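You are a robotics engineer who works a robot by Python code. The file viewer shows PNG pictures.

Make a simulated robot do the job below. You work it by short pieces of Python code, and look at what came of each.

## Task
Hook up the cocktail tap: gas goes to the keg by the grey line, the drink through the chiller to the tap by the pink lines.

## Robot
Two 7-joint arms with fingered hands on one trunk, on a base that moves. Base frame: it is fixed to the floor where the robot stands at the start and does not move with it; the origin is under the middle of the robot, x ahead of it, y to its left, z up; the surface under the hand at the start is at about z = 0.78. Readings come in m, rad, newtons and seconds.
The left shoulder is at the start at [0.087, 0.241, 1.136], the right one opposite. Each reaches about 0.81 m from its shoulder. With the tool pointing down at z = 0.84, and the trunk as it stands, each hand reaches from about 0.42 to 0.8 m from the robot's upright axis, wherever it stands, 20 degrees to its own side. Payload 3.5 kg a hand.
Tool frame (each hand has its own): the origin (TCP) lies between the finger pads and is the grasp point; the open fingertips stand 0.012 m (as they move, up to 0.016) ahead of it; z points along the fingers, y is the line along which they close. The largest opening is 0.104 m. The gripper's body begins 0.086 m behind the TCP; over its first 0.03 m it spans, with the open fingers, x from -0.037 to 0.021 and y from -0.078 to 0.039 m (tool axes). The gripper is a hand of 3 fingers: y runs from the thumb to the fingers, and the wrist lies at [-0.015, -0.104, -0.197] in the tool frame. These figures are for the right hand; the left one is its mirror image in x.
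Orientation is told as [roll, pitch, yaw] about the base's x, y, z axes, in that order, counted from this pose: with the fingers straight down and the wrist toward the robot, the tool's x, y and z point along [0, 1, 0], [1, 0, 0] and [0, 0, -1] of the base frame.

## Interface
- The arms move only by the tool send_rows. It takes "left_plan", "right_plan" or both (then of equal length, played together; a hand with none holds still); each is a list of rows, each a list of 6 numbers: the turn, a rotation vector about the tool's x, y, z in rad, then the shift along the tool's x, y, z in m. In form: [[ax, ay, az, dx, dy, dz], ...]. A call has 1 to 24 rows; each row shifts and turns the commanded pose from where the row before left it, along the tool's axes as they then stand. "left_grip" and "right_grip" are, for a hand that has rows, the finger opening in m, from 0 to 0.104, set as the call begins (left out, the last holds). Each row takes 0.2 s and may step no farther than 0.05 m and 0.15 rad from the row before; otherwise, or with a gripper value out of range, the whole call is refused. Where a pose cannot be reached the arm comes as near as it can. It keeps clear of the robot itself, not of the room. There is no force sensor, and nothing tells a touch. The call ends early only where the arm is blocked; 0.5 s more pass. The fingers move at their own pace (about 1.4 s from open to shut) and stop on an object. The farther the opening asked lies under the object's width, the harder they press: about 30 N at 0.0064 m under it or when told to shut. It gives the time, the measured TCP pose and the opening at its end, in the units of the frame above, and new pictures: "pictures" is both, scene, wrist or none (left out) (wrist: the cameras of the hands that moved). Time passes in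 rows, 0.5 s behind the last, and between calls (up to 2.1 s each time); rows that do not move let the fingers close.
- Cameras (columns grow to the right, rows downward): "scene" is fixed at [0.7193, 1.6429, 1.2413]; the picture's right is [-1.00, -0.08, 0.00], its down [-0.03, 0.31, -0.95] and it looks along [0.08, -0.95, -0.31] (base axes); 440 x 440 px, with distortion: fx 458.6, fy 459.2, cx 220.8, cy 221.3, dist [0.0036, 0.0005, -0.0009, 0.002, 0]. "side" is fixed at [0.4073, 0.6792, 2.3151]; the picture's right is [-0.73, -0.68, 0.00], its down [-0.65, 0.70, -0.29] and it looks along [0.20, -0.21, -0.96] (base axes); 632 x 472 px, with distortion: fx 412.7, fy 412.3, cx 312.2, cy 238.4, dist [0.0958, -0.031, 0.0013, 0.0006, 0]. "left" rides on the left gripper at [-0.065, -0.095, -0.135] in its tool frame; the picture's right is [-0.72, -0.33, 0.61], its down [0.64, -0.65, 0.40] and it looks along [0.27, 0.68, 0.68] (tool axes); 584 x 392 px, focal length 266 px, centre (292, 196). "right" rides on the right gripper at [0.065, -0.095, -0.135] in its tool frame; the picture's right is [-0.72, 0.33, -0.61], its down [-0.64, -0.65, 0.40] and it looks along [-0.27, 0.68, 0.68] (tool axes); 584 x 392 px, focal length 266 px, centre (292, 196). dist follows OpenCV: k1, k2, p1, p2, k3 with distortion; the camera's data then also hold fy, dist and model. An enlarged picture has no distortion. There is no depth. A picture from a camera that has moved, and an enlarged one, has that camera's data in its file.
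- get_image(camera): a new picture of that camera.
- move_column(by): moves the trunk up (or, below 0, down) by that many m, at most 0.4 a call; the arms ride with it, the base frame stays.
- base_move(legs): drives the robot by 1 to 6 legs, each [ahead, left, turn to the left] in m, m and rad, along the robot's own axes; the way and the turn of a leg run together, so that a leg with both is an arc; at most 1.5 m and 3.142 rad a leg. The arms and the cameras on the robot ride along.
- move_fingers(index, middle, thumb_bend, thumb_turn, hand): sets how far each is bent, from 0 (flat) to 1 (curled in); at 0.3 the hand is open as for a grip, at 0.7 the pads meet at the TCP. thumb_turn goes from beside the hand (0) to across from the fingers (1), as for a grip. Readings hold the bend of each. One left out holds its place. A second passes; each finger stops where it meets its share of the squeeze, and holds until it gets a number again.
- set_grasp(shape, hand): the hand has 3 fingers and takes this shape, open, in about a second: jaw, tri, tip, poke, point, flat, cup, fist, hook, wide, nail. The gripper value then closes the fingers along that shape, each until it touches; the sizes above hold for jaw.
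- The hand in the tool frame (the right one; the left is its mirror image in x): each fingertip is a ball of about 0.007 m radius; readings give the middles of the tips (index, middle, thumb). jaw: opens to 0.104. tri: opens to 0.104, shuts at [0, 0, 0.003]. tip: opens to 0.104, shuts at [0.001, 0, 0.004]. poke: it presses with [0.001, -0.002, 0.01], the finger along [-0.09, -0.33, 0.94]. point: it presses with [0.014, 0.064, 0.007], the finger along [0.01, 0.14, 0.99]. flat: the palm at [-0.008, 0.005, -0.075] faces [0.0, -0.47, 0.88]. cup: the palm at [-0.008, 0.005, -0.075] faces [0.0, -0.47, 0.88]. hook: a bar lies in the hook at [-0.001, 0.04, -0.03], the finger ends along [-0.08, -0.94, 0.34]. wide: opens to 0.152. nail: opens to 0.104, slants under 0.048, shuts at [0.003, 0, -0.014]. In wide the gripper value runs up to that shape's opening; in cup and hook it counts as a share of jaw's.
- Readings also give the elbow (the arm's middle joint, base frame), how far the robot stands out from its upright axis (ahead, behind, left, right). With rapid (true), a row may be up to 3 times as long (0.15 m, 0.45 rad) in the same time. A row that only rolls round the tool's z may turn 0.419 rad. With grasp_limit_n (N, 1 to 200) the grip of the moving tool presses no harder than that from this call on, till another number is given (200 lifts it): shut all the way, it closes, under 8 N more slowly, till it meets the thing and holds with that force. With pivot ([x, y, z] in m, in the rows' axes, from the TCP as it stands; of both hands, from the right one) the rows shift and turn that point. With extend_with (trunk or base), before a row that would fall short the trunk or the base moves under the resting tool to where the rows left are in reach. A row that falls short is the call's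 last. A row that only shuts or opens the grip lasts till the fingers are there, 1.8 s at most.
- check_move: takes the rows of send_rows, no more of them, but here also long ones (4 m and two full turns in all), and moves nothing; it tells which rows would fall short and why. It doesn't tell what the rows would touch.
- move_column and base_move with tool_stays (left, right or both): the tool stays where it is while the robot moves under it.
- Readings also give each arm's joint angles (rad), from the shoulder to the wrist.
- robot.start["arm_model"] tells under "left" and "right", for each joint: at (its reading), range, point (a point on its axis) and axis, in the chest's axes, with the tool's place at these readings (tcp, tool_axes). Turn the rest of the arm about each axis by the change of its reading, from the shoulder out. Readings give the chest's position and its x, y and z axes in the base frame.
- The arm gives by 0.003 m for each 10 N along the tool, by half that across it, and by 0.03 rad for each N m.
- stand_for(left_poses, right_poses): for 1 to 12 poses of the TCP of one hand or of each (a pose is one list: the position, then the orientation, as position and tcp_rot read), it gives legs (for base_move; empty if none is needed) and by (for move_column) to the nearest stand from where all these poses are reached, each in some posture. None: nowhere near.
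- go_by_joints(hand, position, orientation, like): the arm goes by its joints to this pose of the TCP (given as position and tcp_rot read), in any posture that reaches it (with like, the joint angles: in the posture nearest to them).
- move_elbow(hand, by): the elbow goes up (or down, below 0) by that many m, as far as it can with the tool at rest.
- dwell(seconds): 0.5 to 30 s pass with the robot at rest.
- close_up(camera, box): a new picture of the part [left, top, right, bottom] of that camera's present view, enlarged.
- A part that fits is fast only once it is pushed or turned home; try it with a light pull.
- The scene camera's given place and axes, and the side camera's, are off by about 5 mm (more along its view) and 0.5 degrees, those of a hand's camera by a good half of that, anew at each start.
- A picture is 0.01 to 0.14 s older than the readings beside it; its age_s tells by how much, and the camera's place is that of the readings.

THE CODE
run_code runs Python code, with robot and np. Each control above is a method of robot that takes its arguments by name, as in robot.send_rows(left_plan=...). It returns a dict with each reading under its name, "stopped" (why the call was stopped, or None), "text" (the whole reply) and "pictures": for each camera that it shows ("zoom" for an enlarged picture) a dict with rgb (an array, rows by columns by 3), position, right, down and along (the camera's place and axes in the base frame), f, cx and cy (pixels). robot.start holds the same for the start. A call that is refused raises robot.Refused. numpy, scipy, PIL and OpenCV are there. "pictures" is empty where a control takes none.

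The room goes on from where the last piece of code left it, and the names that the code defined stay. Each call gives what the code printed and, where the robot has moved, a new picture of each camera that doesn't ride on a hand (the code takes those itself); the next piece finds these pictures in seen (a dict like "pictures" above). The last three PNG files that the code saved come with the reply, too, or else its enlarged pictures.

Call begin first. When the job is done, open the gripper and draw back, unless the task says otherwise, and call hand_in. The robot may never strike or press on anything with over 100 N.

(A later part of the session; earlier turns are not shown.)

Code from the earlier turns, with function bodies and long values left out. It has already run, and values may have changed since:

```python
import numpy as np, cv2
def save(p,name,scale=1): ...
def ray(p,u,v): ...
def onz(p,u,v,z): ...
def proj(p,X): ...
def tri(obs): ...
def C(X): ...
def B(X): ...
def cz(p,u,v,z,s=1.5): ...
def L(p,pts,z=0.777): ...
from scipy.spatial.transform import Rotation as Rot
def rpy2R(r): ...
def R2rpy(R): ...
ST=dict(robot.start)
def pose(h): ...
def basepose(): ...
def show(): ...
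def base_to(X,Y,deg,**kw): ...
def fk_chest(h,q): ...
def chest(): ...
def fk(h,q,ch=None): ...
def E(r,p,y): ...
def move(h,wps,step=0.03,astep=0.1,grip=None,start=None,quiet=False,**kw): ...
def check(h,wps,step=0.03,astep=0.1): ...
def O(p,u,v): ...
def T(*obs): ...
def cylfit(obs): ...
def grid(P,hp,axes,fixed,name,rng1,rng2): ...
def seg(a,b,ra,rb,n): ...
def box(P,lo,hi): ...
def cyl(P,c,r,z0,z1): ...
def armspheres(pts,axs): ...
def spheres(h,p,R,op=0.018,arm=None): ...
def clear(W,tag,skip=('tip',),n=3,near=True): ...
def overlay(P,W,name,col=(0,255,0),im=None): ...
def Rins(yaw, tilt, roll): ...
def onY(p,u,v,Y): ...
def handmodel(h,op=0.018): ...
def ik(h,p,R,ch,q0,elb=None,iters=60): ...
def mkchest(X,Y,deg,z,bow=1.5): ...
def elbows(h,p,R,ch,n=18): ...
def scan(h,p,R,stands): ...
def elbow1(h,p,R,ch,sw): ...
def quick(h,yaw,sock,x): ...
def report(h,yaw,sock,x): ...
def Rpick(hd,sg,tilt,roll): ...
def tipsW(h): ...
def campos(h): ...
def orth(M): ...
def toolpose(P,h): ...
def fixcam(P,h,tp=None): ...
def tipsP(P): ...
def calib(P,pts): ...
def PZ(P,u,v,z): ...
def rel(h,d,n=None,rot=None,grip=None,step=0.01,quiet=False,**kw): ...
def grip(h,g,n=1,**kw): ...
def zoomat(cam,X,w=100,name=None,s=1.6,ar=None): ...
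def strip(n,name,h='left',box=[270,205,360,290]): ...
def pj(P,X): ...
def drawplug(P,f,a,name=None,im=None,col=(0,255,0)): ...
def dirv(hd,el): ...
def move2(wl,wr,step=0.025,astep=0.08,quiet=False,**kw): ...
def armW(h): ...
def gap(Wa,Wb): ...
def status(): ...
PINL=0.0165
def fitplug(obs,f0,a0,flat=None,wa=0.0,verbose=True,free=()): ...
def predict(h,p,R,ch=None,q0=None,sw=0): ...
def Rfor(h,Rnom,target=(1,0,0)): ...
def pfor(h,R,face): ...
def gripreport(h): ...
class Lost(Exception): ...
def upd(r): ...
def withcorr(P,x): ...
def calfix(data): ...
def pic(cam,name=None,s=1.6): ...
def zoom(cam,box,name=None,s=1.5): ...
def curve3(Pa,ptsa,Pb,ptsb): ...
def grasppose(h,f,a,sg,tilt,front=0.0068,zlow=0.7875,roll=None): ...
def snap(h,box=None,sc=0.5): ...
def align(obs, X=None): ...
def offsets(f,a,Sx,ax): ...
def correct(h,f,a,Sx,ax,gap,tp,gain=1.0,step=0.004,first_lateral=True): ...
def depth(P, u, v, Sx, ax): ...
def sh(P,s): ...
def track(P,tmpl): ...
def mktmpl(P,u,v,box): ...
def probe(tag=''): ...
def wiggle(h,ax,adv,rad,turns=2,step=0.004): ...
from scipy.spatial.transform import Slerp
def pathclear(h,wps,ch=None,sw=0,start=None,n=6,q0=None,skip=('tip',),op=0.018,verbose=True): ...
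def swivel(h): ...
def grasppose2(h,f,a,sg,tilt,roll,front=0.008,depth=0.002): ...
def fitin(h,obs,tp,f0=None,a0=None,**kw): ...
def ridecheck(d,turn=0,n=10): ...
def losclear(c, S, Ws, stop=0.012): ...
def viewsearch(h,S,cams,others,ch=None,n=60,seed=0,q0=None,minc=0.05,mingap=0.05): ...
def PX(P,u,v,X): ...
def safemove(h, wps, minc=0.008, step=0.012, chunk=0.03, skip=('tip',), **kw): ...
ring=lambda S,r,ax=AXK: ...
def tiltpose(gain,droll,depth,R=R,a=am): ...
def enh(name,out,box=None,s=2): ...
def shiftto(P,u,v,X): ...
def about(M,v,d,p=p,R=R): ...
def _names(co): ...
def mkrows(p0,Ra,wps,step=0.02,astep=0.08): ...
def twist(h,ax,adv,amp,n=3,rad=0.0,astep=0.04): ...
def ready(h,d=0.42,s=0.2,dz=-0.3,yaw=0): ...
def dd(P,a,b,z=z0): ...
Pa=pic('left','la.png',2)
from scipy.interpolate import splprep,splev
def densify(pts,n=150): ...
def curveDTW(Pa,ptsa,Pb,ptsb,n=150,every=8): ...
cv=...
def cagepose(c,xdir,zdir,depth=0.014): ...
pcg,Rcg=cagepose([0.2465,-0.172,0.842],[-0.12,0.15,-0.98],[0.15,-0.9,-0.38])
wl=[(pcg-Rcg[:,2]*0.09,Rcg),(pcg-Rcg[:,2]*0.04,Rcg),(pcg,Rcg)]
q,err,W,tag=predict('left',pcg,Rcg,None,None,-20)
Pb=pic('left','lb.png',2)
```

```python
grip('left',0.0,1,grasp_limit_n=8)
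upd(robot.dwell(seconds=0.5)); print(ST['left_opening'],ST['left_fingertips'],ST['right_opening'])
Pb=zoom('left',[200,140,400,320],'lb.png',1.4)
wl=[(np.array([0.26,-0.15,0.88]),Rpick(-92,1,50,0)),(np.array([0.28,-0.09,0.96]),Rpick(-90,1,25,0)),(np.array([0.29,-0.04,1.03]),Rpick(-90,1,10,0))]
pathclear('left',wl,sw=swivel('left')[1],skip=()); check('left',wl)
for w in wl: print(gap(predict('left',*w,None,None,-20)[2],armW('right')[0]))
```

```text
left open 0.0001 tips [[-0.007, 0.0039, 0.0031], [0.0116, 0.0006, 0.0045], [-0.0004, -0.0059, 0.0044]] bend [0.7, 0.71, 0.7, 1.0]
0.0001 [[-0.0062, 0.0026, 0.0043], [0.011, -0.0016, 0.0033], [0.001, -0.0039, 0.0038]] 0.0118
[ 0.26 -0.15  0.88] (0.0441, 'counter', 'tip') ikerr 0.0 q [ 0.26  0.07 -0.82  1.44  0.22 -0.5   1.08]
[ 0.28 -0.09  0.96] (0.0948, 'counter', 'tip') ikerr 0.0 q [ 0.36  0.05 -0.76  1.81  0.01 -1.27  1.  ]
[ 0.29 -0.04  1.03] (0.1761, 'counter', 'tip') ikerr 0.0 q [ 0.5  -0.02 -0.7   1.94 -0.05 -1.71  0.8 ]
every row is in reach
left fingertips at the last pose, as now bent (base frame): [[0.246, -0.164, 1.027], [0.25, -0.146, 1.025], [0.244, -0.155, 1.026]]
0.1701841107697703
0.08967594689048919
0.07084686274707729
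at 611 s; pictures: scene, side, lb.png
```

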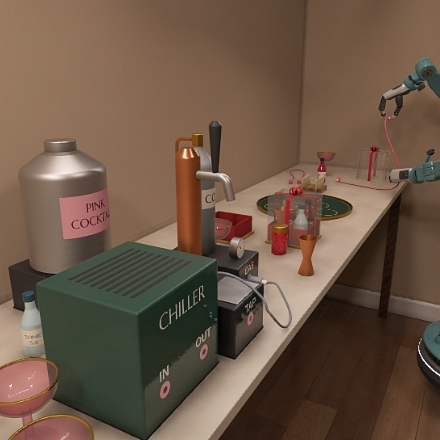

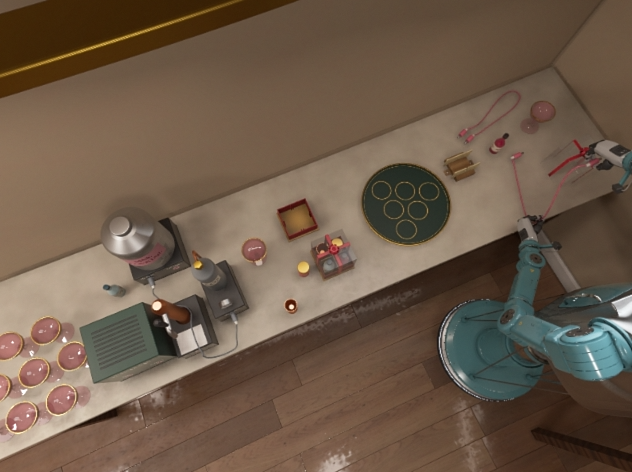

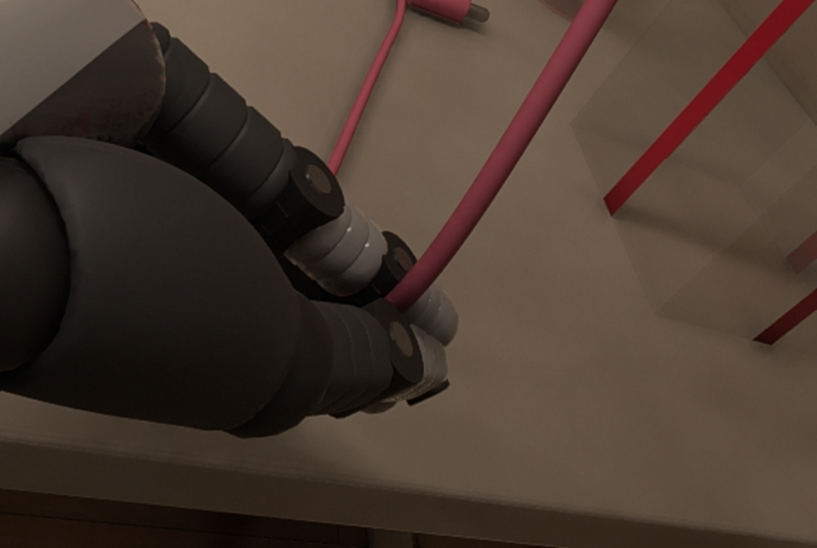

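```python
move('left',wl,step=0.012,astep=0.07); status(); print(ST['right_opening'],ST['left_opening'])
Zb=zoomat('side',[0.35,-0.12,0.85],130,'zb.png',1.4)
upd(robot.move_column(by=0.16)); status(); print(pose('left')[0],pose('right')[0],ST['right_opening'])
Zc=zoomat('scene',[0.30,-0.1,1.0],110,'zc.png',1.8)
Pr=pic('right','r.png',1.6)
```

```text
left at [ 0.2877 -0.0397  1.0309] err mm [ 2.3 -0.3 -0.9] rot err 0.06 open 0.0001 q [ 1.36  0.37 -1.64  1.94  0.62 -1.41  1.75]
L [(0.2415, 'counter', 'finger'), (0.2653, 'jig', 'finger')] R [(0.1674, 'wallR', 'elbow'), (0.1807, 'giftR', 'finger')] arms gap 0.072
0.0106 0.0001
L [(0.3964, 'jig', 'finger'), (0.3999, 'rose', 'finger')] R [(0.1894, 'wallR', 'elbow'), (0.328, 'giftR', 'finger')] arms gap 0.072
[ 0.2888 -0.0394  1.1892] [ 0.3304 -0.2713  1.2363] 0.0106
at 620 s; pictures: scene, side, zb.png, zc.png, r.png
```

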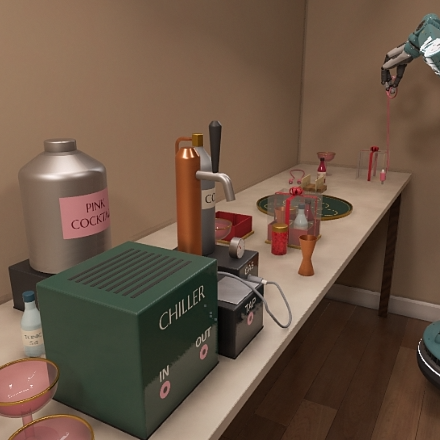

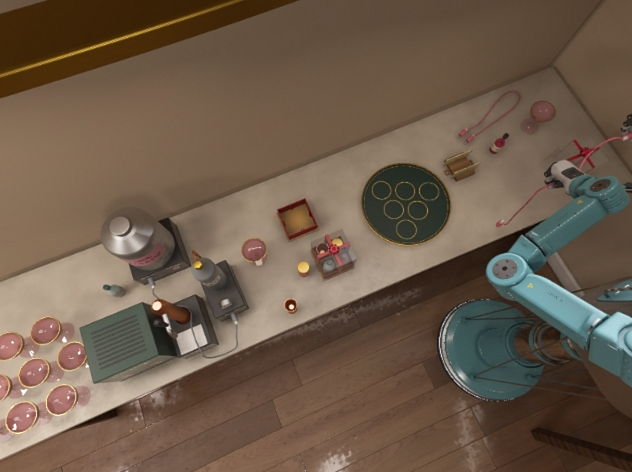

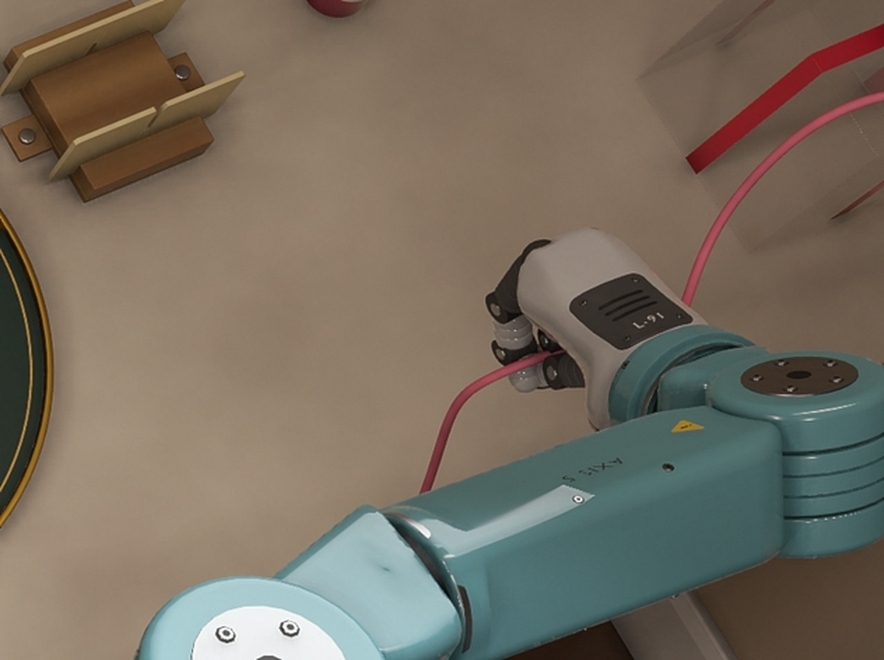

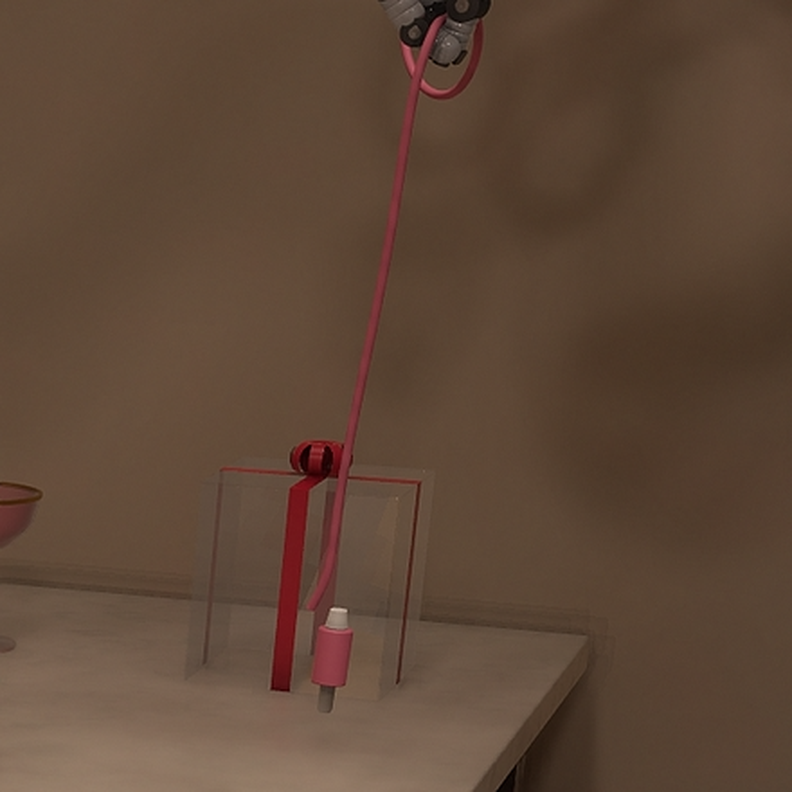

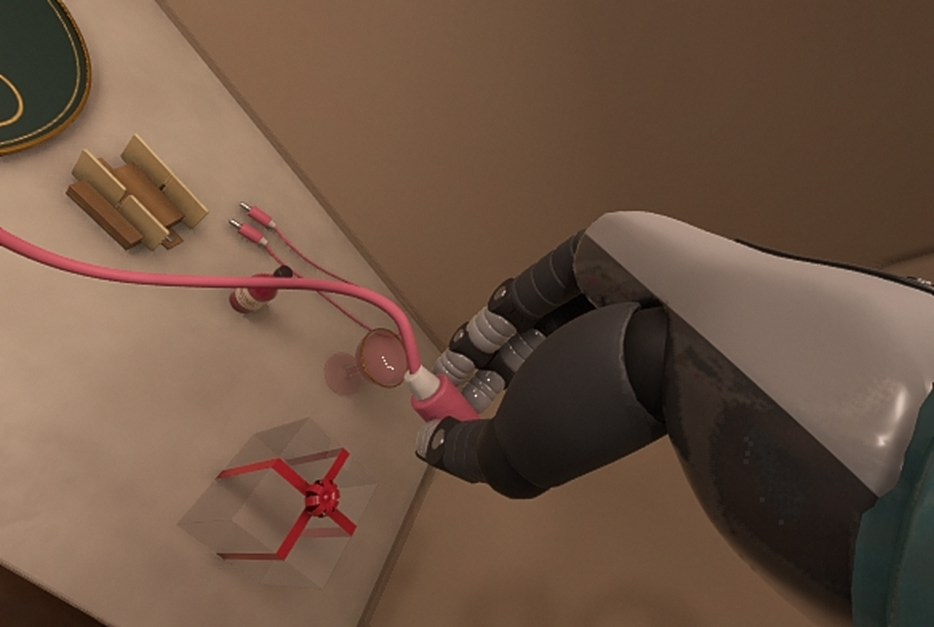

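```python
def legs_to(pts):
    b=basepose().copy(); L=[]
    for X,Y,deg in pts:
        d=np.array([X,Y])-b[:2]; c,s=np.cos(b[2]),np.sin(b[2]); loc=[float(c*d[0]+s*d[1]),float(-s*d[0]+c*d[1])]; dt=np.radians(deg)-b[2]
        if np.hypot(*loc)>0.003: L.append(loc+[0.0])
        if abs(dt)>0.01: L.append([0.0,0.0,float(dt)])
        b=np.array([X,Y,np.radians(deg)])
    return L
h0=np.degrees(basepose()[2])
r=upd(robot.base_move(legs=legs_to([(-0.24,0.2,h0),(-0.35,0.45,h0)]))); print(r['stopped'],basepose(),ST['right_opening'],ST['stands out'])
r=upd(robot.base_move(legs=legs_to([(-0.35,1.0,np.degrees(basepose()[2])),(-0.35,1.0,40)]))); print(r['stopped'],basepose(),ST['right_opening']); status()
print(pose('left')[0],pose('right')[0],chest()[0])
G2=zoom('right',[230,195,375,305],'g2.png',1.2)
```

```text
None [-0.3469  0.4436 -0.0209] 0.0095 [0.541, 0.24, 0.356, 0.42]
None [-0.3469  1.0021  0.7061] 0.0107
L [(0.3418, 'handle', 'finger'), (0.3587, 'chiller', 'finger')] R [(0.1502, 'handle2', 'finger'), (0.1771, 'handle', 'finger')] arms gap 0.071
[-0.0077  1.2888  1.1904] [0.1769 1.1431 1.2346] [-0.3489  1.0031  1.4862]
at 631 s; pictures: scene, side, g2.png
```

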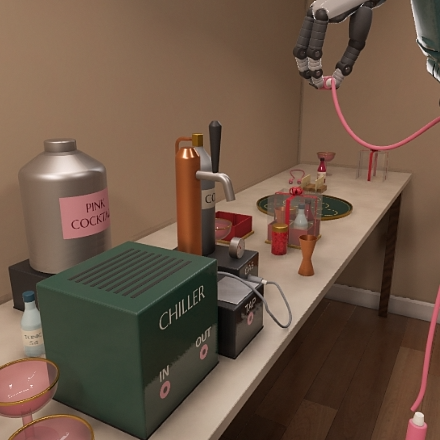

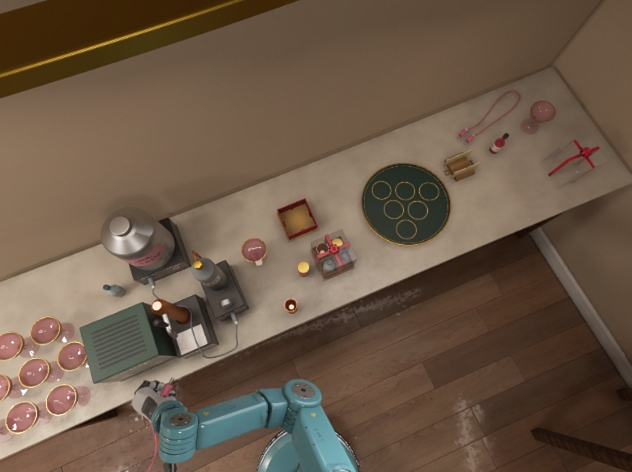

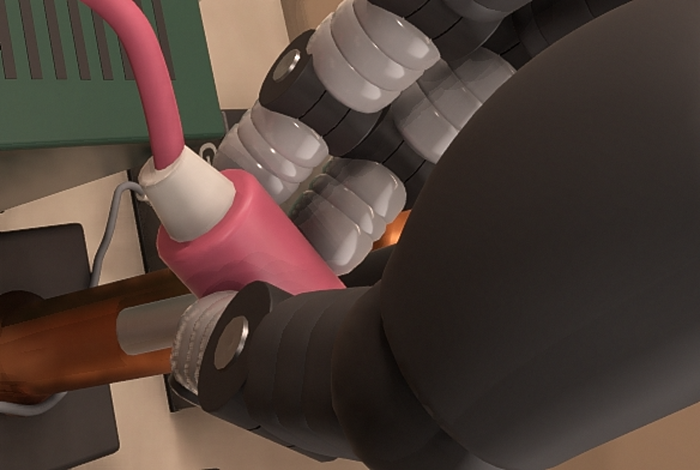

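```python
own=[(G2,'b',256,180),(G2,'b',342,280),(G2,'b',165,262),(G2,'b',193,293),(G2,'rc',234,169),(G2,'rc',157,240),(G2,-0.040,160,168)]
ff,aa=fitin('right',own,G2['tp'],wa=0.002)
SO=np.array([0.3076,1.262,0.83]); AXC=np.array([1.,0,0])
RO=Rfor('right',Rins(90,13,0),AXC); pO=pfor('right',RO,SO-[0.0235,0,0])
for st in [(-0.2,1.02,40,1.25),(-0.15,1.05,35,1.25),(-0.12,1.08,30,1.27),(-0.15,1.1,25,1.25)]:
    ch=mkchest(*st); q,err,Wr,tagr=predict('right',pO,RO,ch,[0.8,0.5,-1.2,1.6,0.8,-1,0],-18); print(st,q.round(2),round(err,4),clear(Wr,tagr,n=2))
    cams=[(x,y,z) for x in (0.2,0.24) for y in (1.48,1.54) for z in (1.02,1.1)]
    o=viewsearch('left',SO,cams,[Wr],ch=ch,n=120,q0=[0.8,0.5,-1.2,1.6,0.8,-1.2,0.5],minc=0.04,mingap=0.04)
    rear=SO-[0.075,0,0]
    o=[x for x in o if x[2][0]<0.2 and np.linalg.norm(x[2]-0.02*x[3][:,0]-rear)<0.215 and -x[3][:,0]@(rear-x[2])>0.03]
    for x in o[:3]: print('   ',round(x[0],2),x[1],x[2],x[4].round(2),x[5],round(x[6],3),np.round(x[7],2),'los',np.round(losclear(x[1],SO-[0.012,0,0],[Wr]),3),'x',x[3][:,0].round(2),'z',x[3][:,2].round(2))
```

```text
face [0.1882 1.1256 1.2297] axis [ 0.7134 -0.6998 -0.037 ] heading -44.4 elev -2.1 rms mm 0.07 shift []
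in hand (array([-0.0181, -0.0041,  0.0091]), array([-0.971 ,  0.0021,  0.239 ]))
right along [-24.686   -7.5999 -16.8242] above axis [-1.564   2.2301  1.8131] radial [15.4021 14.3597 12.6263]
(-0.2, 1.02, 40, 1.25) [ 0.91  0.56 -1.31  1.55  0.67 -0.82  0.15] 0.0 [(0.0211, 'chiller', 'finger'), (0.0266, 'handle', 'wrist')]
    1.61 [0.2  1.48 1.1 ] [0.156  1.3815 0.9592] [ 1.24  0.25 -1.23  0.75  1.77 -1.51  1.26] (0.1279, 'chiller', 'finger') 0.096 [ 0.51 -0.16] los [-0.001  0.025] x [-0.99 -0.02 -0.14] z [ 0.06 -0.95 -0.32]
    1.64 [0.2  1.48 1.1 ] [0.1582 1.3946 0.9502] [ 1.23  0.33 -1.23  1.    1.58 -1.47  1.7 ] (0.1345, 'chiller', 'tip') 0.107 [0.66 0.09] los [-0.001  0.025] x [-0.97 -0.25 -0.02] z [ 0.23 -0.85 -0.48]
    1.75 [0.2  1.48 1.1 ] [0.166  1.3499 0.9842] [ 1.21  0.27 -1.23  0.79  1.98 -1.48  1.34] (0.1207, 'chiller', 'finger') 0.078 [ 0.31 -0.27] los [-0.001  0.025] x [-0.98 -0.13 -0.13] z [ 0.14 -0.98 -0.1 ]
(-0.15, 1.05, 35, 1.25) [ 0.91  0.53 -1.41  1.7   0.55 -0.88  0.29] 0.0 [(0.0211, 'chiller', 'finger'), (0.028, 'handle', 'wrist')]
    1.23 [0.2  1.48 1.02] [0.1702 1.4154 0.8575] [ 1.03  0.39 -1.18  0.81  1.69 -1.34  0.62] (0.0663, 'counter', 'finger') 0.114 [ 0.7  -0.25] los [-0.004  0.028] x [-0.8   0.42 -0.42] z [-0.22 -0.87 -0.45]
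    1.23 [0.2  1.48 1.02] [0.1689 1.4188 0.8564] [ 1.04  0.38 -1.18  0.79  1.68 -1.35  0.59] (0.0661, 'counter', 'finger') 0.118 [ 0.72 -0.27] los [-0.004  0.028] x [-0.79  0.45 -0.41] z [-0.24 -0.85 -0.46]
    1.25 [0.2  1.48 1.1 ] [0.1702 1.4308 0.9322] [ 1.17  0.41 -1.18  0.88  1.7  -1.49  0.5 ] (0.0833, 'glasses', 'finger') 0.119 [ 0.46 -0.31] los [-0.001  0.025] x [-0.65  0.61 -0.45] z [-0.37 -0.78 -0.51]
(-0.12, 1.08, 30, 1.27) [ 0.89  0.5  -1.49  1.74  0.47 -0.86  0.34] 0.0 [(0.0211, 'chiller', 'finger'), (0.0286, 'handle', 'wrist')]
    0.94 [0.2  1.48 1.02] [0.1689 1.4188 0.8564] [ 0.82  0.62 -1.07  1.21  1.59 -1.26  0.79] (0.0661, 'counter', 'finger') 0.118 [ 0.72 -0.27] los [-0.004  0.028] x [-0.79  0.45 -0.41] z [-0.24 -0.85 -0.46]
    0.95 [0.2  1.48 1.02] [0.1702 1.4154 0.8575] [ 0.82  0.62 -1.07  1.22  1.6  -1.25  0.81] (0.0663, 'counter', 'finger') 0.114 [ 0.7  -0.25] los [-0.004  0.028] x [-0.8   0.42 -0.42] z [-0.22 -0.87 -0.45]
    0.97 [0.2  1.48 1.1 ] [0.1702 1.4308 0.9322] [ 0.97  0.66 -1.08  1.31  1.64 -1.41  0.7 ] (0.0833, 'glasses', 'finger') 0.119 [ 0.46 -0.31] los [-0.001  0.025] x [-0.65  0.61 -0.45] z [-0.37 -0.78 -0.51]
(-0.15, 1.1, 25, 1.25) [ 0.93  0.48 -1.45  1.69  0.64 -0.83  0.14] 0.0 [(0.0211, 'chiller', 'finger'), (0.0265, 'handle', 'wrist')]
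    0.96 [0.2  1.48 1.02] [0.1689 1.4188 0.8564] [ 0.81  0.68 -1.04  1.32  1.58 -1.25  0.91] (0.0661, 'counter', 'finger') 0.118 [ 0.72 -0.27] los [-0.004  0.028] x [-0.79  0.45 -0.41] z [-0.24 -0.85 -0.46]
    0.97 [0.2  1.48 1.02] [0.1702 1.4154 0.8575] [ 0.8   0.68 -1.03  1.33  1.59 -1.23  0.93] (0.0663, 'counter', 'finger') 0.114 [ 0.7  -0.25] los [-0.004  0.028] x [-0.8   0.42 -0.42] z [-0.22 -0.87 -0.45]
    1.0 [0.2  1.48 1.1 ] [0.1702 1.4308 0.9322] [ 0.97  0.72 -1.05  1.39  1.64 -1.4   0.81] (0.0833, 'glasses', 'finger') 0.119 [ 0.46 -0.31] los [-0.001  0.025] x [-0.65  0.61 -0.45] z [-0.37 -0.78 -0.51]
at 631 s; pictures: none, as the robot has not moved
```

```python
st=(-0.12,1.08,30,1.27); chO=mkchest(*st); q,err,Wr,tagr=predict('right',pO,RO,chO,[0.8,0.5,-1.2,1.6,0.8,-1,0],-18)
cams=[(x,y,z) for x in (0.24,0.26) for y in (1.46,1.5) for z in (1.04,1.1)]
o=viewsearch('left',SO,cams,[Wr],ch=chO,n=200,q0=[0.8,0.5,-1.2,1.6,0.8,-1.2,0.5],minc=0.05,mingap=0.05)
o=[x for x in o if x[2][0]<0.22 and np.linalg.norm(x[2]-0.02*x[3][:,0]-rear)<0.19]
for x in o[:8]: print('   ',round(x[0],2),x[1],x[2],x[4].round(2),x[5],round(x[6],3),np.round(x[7],2),'los',np.round(losclear(x[1],SO-[0.018,0,0],[Wr]),3),'x',x[3][:,0].round(2),'z',x[3][:,2].round(2))
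```

```text
1.06 [0.24 1.46 1.04] [0.1713 1.4195 0.8815] [ 1.    0.47 -1.17  1.01  1.56 -1.53  0.71] (0.0538, 'glasses', 'finger') 0.113 [ 0.7  -0.47] los [-0.     0.026] x [-0.73  0.63 -0.25] z [-0.49 -0.75 -0.45]
    1.13 [0.24 1.46 1.1 ] [0.1717 1.4077 0.9448] [ 1.05  0.58 -1.14  1.27  1.63 -1.57  1.01] (0.0839, 'glasses', 'finger') 0.101 [ 0.52 -0.35] los [0.001 0.024] x [-0.82  0.52 -0.23] z [-0.4  -0.82 -0.42]
    1.13 [0.24 1.46 1.04] [0.1808 1.3836 0.8912] [ 0.94  0.52 -1.15  1.11  1.7  -1.42  0.9 ] (0.0571, 'glasses', 'finger') 0.076 [ 0.51 -0.31] los [-0.     0.026] x [-0.85  0.43 -0.32] z [-0.33 -0.89 -0.32]
    1.13 [0.26 1.46 1.04] [0.1799 1.4165 0.8878] [ 1.03  0.43 -1.18  0.97  1.55 -1.57  0.85] (0.0509, 'glasses', 'finger') 0.107 [ 0.77 -0.37] los [0.004 0.022] x [-0.82  0.55 -0.16] z [-0.45 -0.78 -0.42]
    1.14 [0.24 1.46 1.04] [0.2088 1.3974 0.877 ] [ 0.88  0.62 -1.13  1.39  1.43 -1.2   1.41] (0.0573, 'glasses', 'finger') 0.076 [0.66 0.09] los [-0.     0.026] x [-0.95  0.15 -0.27] z [ 0.01 -0.87 -0.5 ]
    1.17 [0.26 1.46 1.1 ] [0.1968 1.4092 0.9422] [ 1.11  0.46 -1.18  1.04  1.67 -1.57  0.76] (0.056, 'chiller', 'finger') 0.092 [ 0.42 -0.31] los [0.006 0.021] x [-0.73  0.61 -0.31] z [-0.47 -0.78 -0.42]
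    1.18 [0.26 1.46 1.04] [0.2097 1.3962 0.8823] [ 0.94  0.55 -1.16  1.28  1.48 -1.32  1.39] (0.0525, 'glasses', 'finger') 0.073 [0.68 0.05] los [0.004 0.022] x [-0.97  0.18 -0.17] z [-0.07 -0.88 -0.48]
    1.21 [0.24 1.46 1.04] [0.1796 1.3721 0.8982] [ 0.9   0.58 -1.14  1.27  1.68 -1.38  1.21] (0.0737, 'glasses', 'finger') 0.068 [ 0.55 -0.23] los [-0.     0.026] x [-0.95  0.25 -0.21] z [-0.18 -0.94 -0.29]
at 631 s; pictures: none, as the robot has not moved
```

```python
VO=o[5]
def tocur(p,R,st):
    b=basepose(); Rz=Rot.from_euler('z',b[2]-np.radians(st[2])).as_matrix()
    return np.array([b[0],b[1],chest()[0][2]])+Rz@(np.array(p)-[st[0],st[1],st[3]]),Rz@R
def path2(wl,wr,n=6):
    (pl,Rl),(pr,Rr)=pose('left'),pose('right'); ql,qr=ST['left_joint angles'],ST['right_joint angles']
    for (pl1,Rl1),(pr1,Rr1) in zip(wl,wr):
        sl=Slerp([0,1],Rot.from_matrix([Rl,Rl1])); sr=Slerp([0,1],Rot.from_matrix([Rr,Rr1]))
        for t in np.linspace(0,1,n+1)[1:]:
            a=pl+(pl1-pl)*t; b=pr+(pr1-pr)*t; ql,el,Wl,tl=predict('left',a,sl(t).as_matrix(),None,ql,-18); qr,er,Wr_,tr=predict('right',b,sr(t).as_matrix(),None,qr,-18)
            print(round(t,2),'sep',np.linalg.norm(a-b).round(3),'gap',round(gap(Wl,Wr_),3),'err',round(el,3),round(er,3),clear(Wl,tl,n=1),clear(Wr_,tr,n=1))
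        pl,Rl,pr,Rr=pl1,Rl1,pr1,Rr1
sh_=np.array([-0.07,0,0.0])
wl=[tocur(VO[2]+sh_,VO[3],st)]; wr=[tocur(pO+sh_,RO,st)]
print(wl[0][0],wr[0][0]); path2(wl,wr)
```

```text
[-0.164   1.3707  1.1584] [-0.0715  1.2422  1.0507]
0.17 sep 0.222 gap 0.087 err 0.0 0.0 [(0.3673, 'handle', 'finger')] [(0.1851, 'handle2', 'finger')]
0.33 sep 0.208 gap 0.129 err 0.0 0.0 [(0.3902, 'chiller', 'finger')] [(0.2116, 'handle', 'finger')]
0.5 sep 0.197 gap 0.135 err 0.0 0.0 [(0.4066, 'chiller', 'finger')] [(0.2473, 'handle', 'finger')]
0.67 sep 0.191 gap 0.115 err 0.0 0.0 [(0.4223, 'chiller', 'finger')] [(0.2902, 'handle', 'finger')]
0.83 sep 0.189 gap 0.099 err 0.0 0.0 [(0.4376, 'chiller', 'finger')] [(0.336, 'chiller', 'finger')]
1.0 sep 0.191 gap 0.092 err 0.0 0.0 [(0.4508, 'chiller', 'finger')] [(0.3324, 'handle2', 'elbow')]
at 631 s; pictures: none, as the robot has not moved
```

```python
move2(wl,wr,step=0.02,astep=0.08); status(); print(ST['right_opening'],ST['left_opening'])
upd(robot.move_column(by=1.27-chest()[0][2])); print(pose('left')[0],pose('right')[0])
ridecheck([0,0,0],turn=-10.5)
r=upd(robot.base_move(legs=legs_to([(basepose()[0],basepose()[1],30),(-0.12,1.08,30)]))); print(r['stopped'],basepose(),ST['right_opening']); status()
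print(pose('left')[0],pose('right')[0],chest()[0])
Pl=pic('left','l.png',2); Pr=pic('right','r.png',2)
```

```text
t 637.8 base [-0.3469  1.0021 40.4574] chest [-0.3486  1.0028  1.4866] travel [-0.58, 0.174]
left [-0.1627  1.3681  1.1579] rpy [-37.2  58.7  28. ] open 0.0001 elbow [-0.4254  1.4298  1.3038] q [ 0.74  0.53 -0.68  1.38  1.38 -1.81  0.86]
right [-0.0711  1.2423  1.0532] rpy [-13.7  -0.3 100.4] open 0.0098 elbow [-0.0584  0.8569  1.2082] q [ 0.33  0.28 -0.95  1.85  0.24 -1.14 -0.1 ]
L [(0.4494, 'chiller', 'finger'), (0.4841, 'glasses', 'finger')] R [(0.3666, 'handle', 'flange'), (0.3711, 'chiller', 'finger')] arms gap 0.089
0.0098 0.0001
[-0.163   1.3691  0.943 ] [-0.0716  1.2413  0.8366]
left (0.3121, 'counter', 'finger', np.float64(1.0))
right (0.2568, 'counter', 'tip', np.float64(1.0))
None [-0.1229  1.0744  0.5131] 0.0088
L [(0.1086, 'chiller', 'finger'), (0.1097, 'glasses', 'finger')] R [(0.0589, 'counter', 'finger'), (0.0884, 'chiller', 'finger')] arms gap 0.091
[0.1314 1.4049 0.9412] [0.197  1.2618 0.8365] [-0.0954  1.0942  1.2716]
at 645 s; pictures: scene, side, l.png, r.png
```

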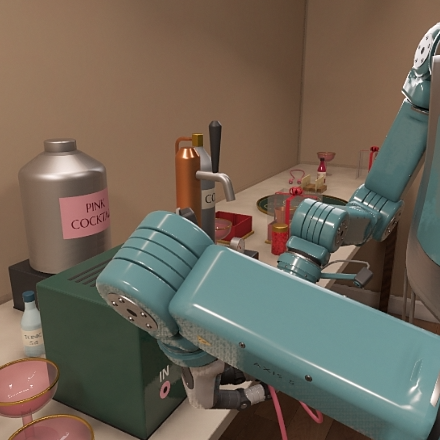

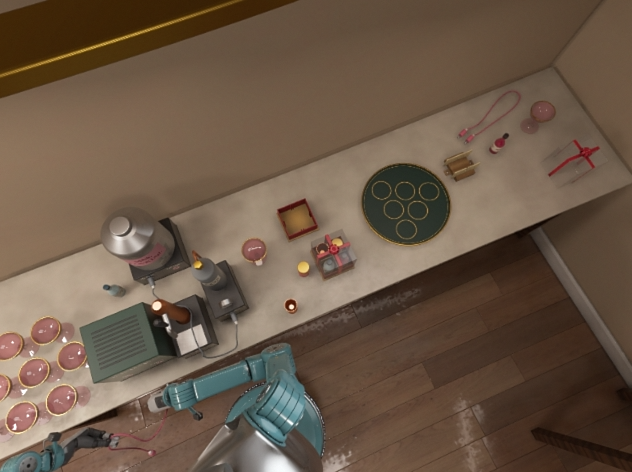

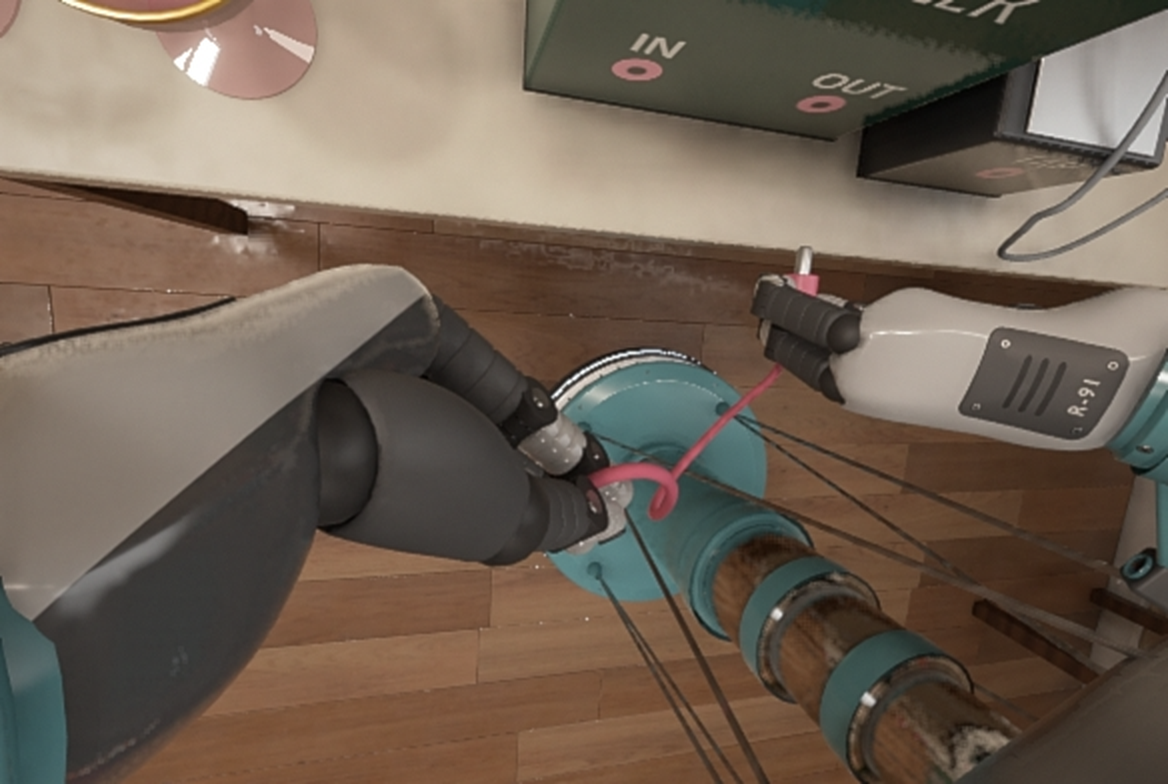

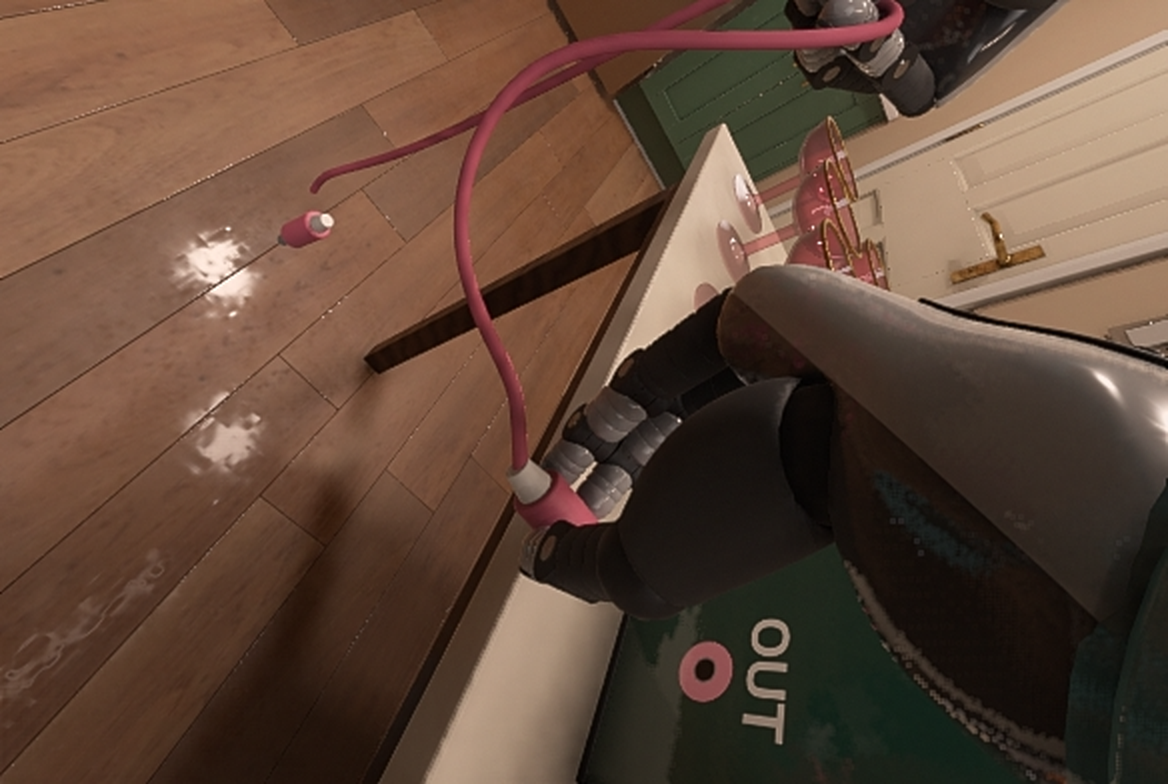

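```python
K1=zoom('right',[320,295,420,385],'k1.png',1.5)
I3=zoom('right',[230,195,375,305],'i3.png',1.5)
L1=zoom('left',[360,25,470,175],'l1.png',2.0)
print(ST['right_opening'],ST['right_fingertips'])
```

```text
0.0088 [[0.0063, 0.0112, 0.0047], [-0.0112, 0.0101, 0.0051], [-0.0017, -0.0181, 0.0039]]
at 648 s; pictures: k1.png, i3.png, l1.png
```

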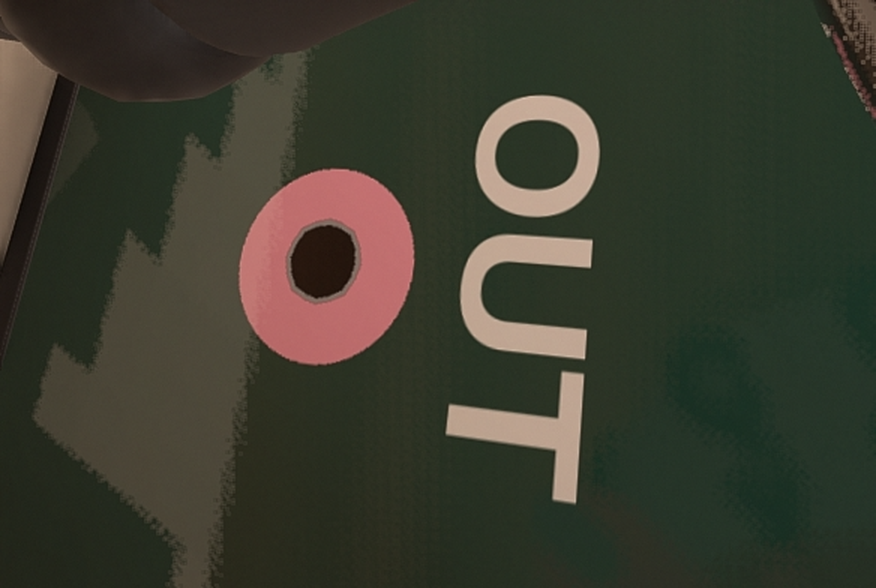

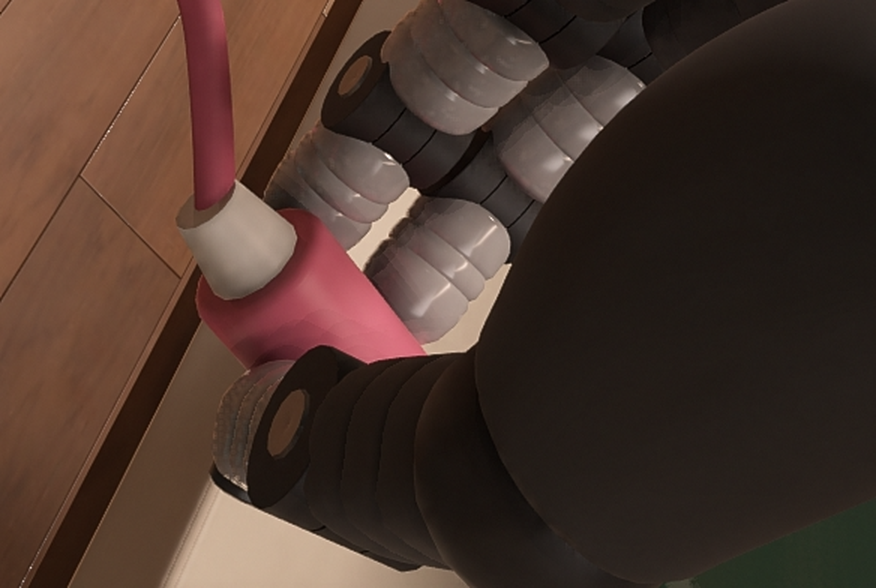

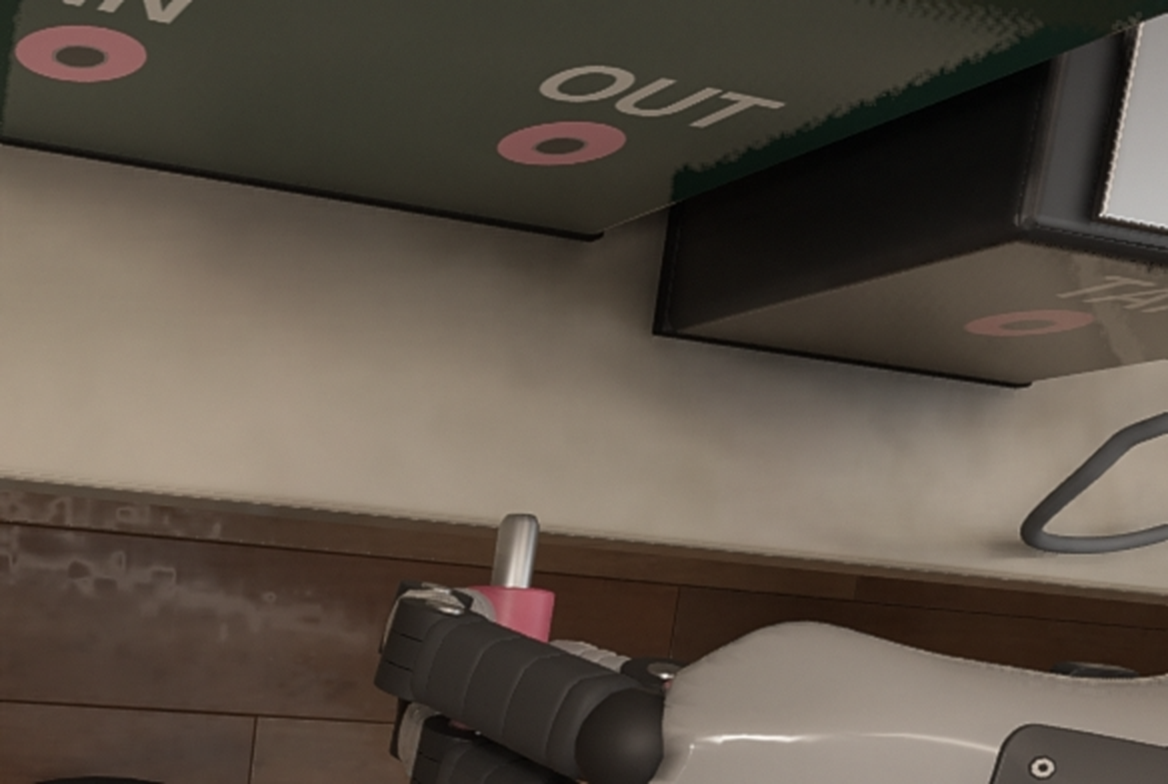

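```python
Sx,(Ko,Lo)=align([(K1,324,262),(L1,560,146)])
print(PZ(K1,324,262,0.83),PZ(L1,560,146,0.83),PZ(L1,80,56,0.83),PZ(L1,1029,323,0.83))
e1=PZ(L1,2,143,0.78); e2=PZ(L1,595,241,0.78); print('chiller',e1,e2,np.degrees(np.arctan2(-(e1-e2)[0],(e1-e2)[1])))
e1=PZ(L1,655,335,0.78); e2=PZ(L1,1022,388,0.78); print('tap',e1,e2,np.degrees(np.arctan2(-(e1-e2)[0],(e1-e2)[1])))
own=[(I3,'b',322,222),(I3,'b',420,347),(I3,'b',204,322),(I3,'b',243,367),(I3,'rc',297,209),(I3,'rc',196,295),(I3,-0.040,206,204)]
oa=[(L1,'b',554,598),(L1,'b',549,637),(L1,'p',497,540),(L1,'p',492,583),(L1,'p',539,530),(L1,'p',531,585),(L1,'fc',510,588),(L1,'fc',545,590),(L1,0.0165,521,515)]
ff,aa=fitin('right',own+oa,I3['tp']); offsets(ff,aa,Sx,AXC)
XO=Sx[0]; c2=PX(K1,324,262,XO); refO={'Tfoot1':PX(K1,449,404,XO)-c2,'Tfoot2':PX(K1,446,435,XO)-c2,'Ttop':PX(K1,576,504,XO)-c2,'Ttop2':PX(K1,584,374,XO)-c2,'U1':PX(K1,593,240,XO)-c2,'U2':PX(K1,585,360,XO)-c2}; print(refO)
```

```text
socket [0.3078 1.2598 0.8294] [0.5 0.5]
[0.3076 1.2593 0.83  ] [0.3071 1.2607 0.83  ] [0.3065 1.3655 0.83  ] [0.2892 1.1296 0.83  ]
chiller [0.3066 1.3654 0.78  ] [0.3079 1.2111 0.78  ] 0.4827379578409418
tap [0.2884 1.1893 0.78  ] [0.2896 1.0672 0.78  ] 0.5799616007933631
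face [0.2176 1.2576 0.8302] axis [ 0.9988 -0.026  -0.0412] heading -1.5 elev -2.4 rms mm 0.11 shift []
in hand (array([-0.0179, -0.0041,  0.0103]), array([-0.9604, -0.0206,  0.2779]))
right along [-25.0935  -8.1528 -17.0288] above axis [-1.4569  3.0271  1.7088] radial [14.887  14.4127 14.4077]
gap mm 73.7 lateral mm [ 0.  -2.6  0.1] angle deg [ 0.  -2.4  1.5]
{'Tfoot1': array([ 0.    , -0.0149,  0.0188]), 'Tfoot2': array([ 0.    , -0.0183,  0.0188]), 'Ttop': array([ 0.    , -0.0233,  0.0342]), 'Ttop2': array([ 0.    , -0.0101,  0.0342]), 'U1': array([0.    , 0.0049, 0.0343]), 'U2': array([ 0.    , -0.0086,  0.0342])}
at 648 s; pictures: none, as the robot has not moved
```

```python
AXC=dirv(np.radians(0.5),0)
def pinpose(h,f,a,S,ax,gp,tp,gain=1.0):
    p,R=tp; Rm=Rot.from_rotvec(np.cross(a,ax)*gain).as_matrix(); return S-ax*gp+Rm@(p-(f+a*PINL)),Rm@R
w=pinpose('right',ff,aa,Sx,AXC,0.005,I3['tp'],0.8)
print(clear(*predict('right',*w,None,None,swivel('right')[1])[2:],n=3))
move2([(VO[2],VO[3])],[w],step=0.01,astep=0.04,quiet=True); status(); print(pose('right')[0],w[0],ST['right_opening'])
I4=zoom('right',[225,200,405,330],'i4.png',1.7)
L2=zoomat('left',Sx-[0.012,0,0],60,'l2.png',1.5)
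```

```text
[(0.02, 'chiller', 'finger'), (0.0255, 'handle', 'wrist'), (0.0379, 'tapbase', 'thumb')]
L [(0.0554, 'chiller', 'finger'), (0.061, 'glasses', 'finger')] R [(0.0198, 'chiller', 'finger'), (0.023, 'handle', 'wrist')] arms gap 0.096
[0.2664 1.2632 0.8342] [0.2662 1.2634 0.8346] 0.0116
at 654 s; pictures: scene, side, i4.png, l2.png
```

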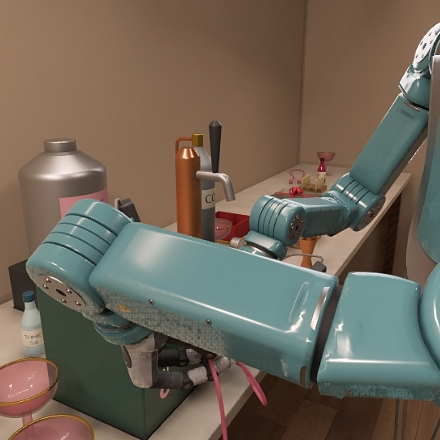

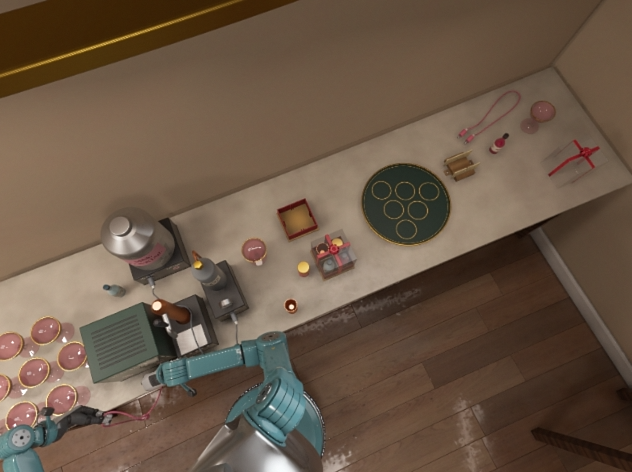

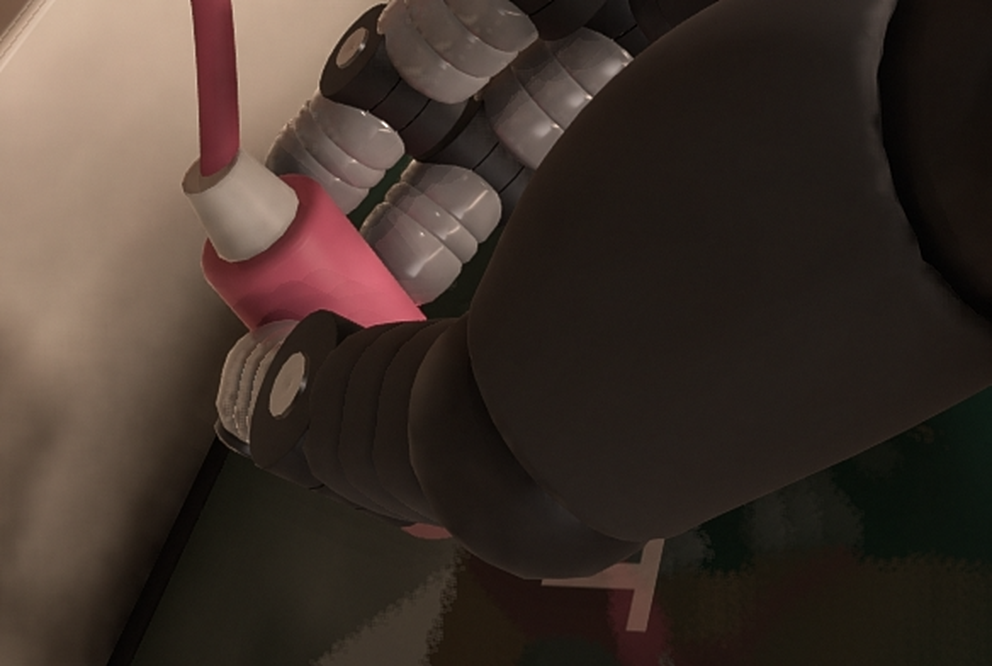

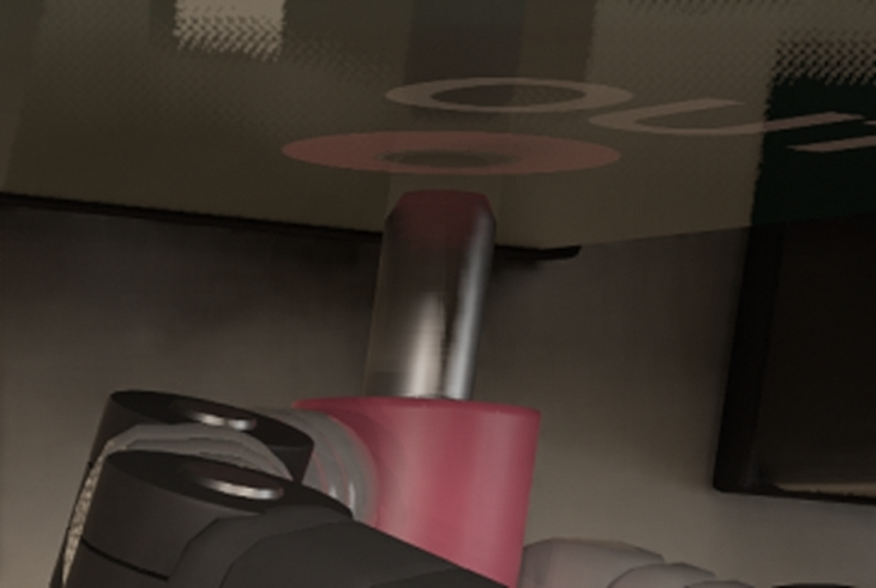

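```python
est=[PX(I4,644,632,XO)-refO['Ttop'],PX(I4,541,585,XO)-refO['Tfoot2']]; print(est); S2=np.mean(est,0)
A=shiftto(L2,450,154,S2)
own=[(I4,'b',322,186),(I4,'b',420,312),(I4,'b',208,282),(I4,'b',246,327),(I4,'rc',298,174),(I4,'rc',202,258),(I4,-0.040,211,170)]
oa=[(A,'b',539,420),(A,'b',519,580),(A,'p',385,235),(A,'p',364,395),(A,'p',495,235),(A,'p',473,395),(A,'fc',420,398),(A,'fc',520,406),(A,'fc',320,399),(A,0.0165,445,196)]
ff,aa=fitin('right',own+oa,I4['tp']); offsets(ff,aa,S2,AXC)
drawplug(A,ff,aa,'d1.png')
```

```text
[array([0.3078, 1.2611, 0.8295]), array([0.3078, 1.2613, 0.8295])]
face [0.2885 1.2608 0.8289] axis [ 0.9999 -0.0172 -0.0007] heading -1.0 elev -0.0 rms mm 0.32 shift []
in hand (array([-0.0192, -0.0036,  0.0114]), array([-0.9636, -0.0369,  0.2649]))
right along [-26.8518  -9.8429 -17.8052] above axis [-0.4483  3.8097  3.8001] radial [13.814  13.9086 13.9637]
gap mm 2.8 lateral mm [ 0.  -0.7 -0.6] angle deg [ 0.  -0.   1.5]
at 654 s; pictures: d1.png
```

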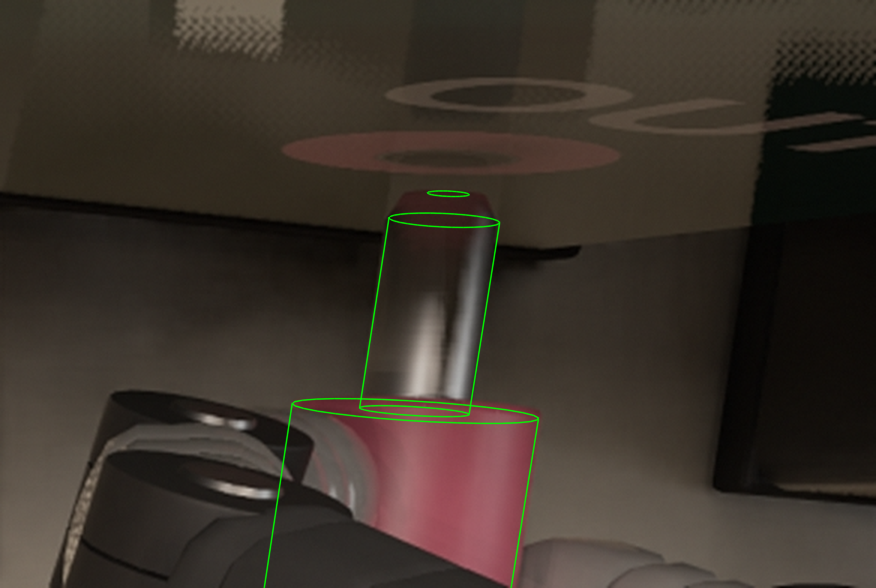

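```python
p,R=I4['tp']; d=np.array([0,0.0005,0.0004])
move('right',[(p+d+AXC*0.001,R),(p+d+AXC*0.011,R)],start=(p,R),step=0.002); status()
L2=zoomat('left',Sx-[0.012,0,0],60,'l2.png',1.3)
I5=zoom('right',[225,200,405,330],'i5.png',1.3); print(ST['right_opening'],ST['right_fingertips'])
```

```text
right at [0.2757 1.2657 0.8343] err mm [ 2.2 -1.2  0.9] rot err 0.51 open 0.0112 q [ 0.45  0.33 -0.87  1.77  0.38 -1.07 -0.25]
L [(0.0556, 'chiller', 'finger'), (0.0612, 'glasses', 'finger')] R [(0.0105, 'chiller', 'finger'), (0.0163, 'handle', 'wrist')] arms gap 0.096
0.0112 [[0.0063, 0.0112, 0.0047], [-0.0112, 0.0101, 0.0051], [0.0, -0.0174, 0.0029]]
at 658 s; pictures: scene, side, l2.png, i5.png
```

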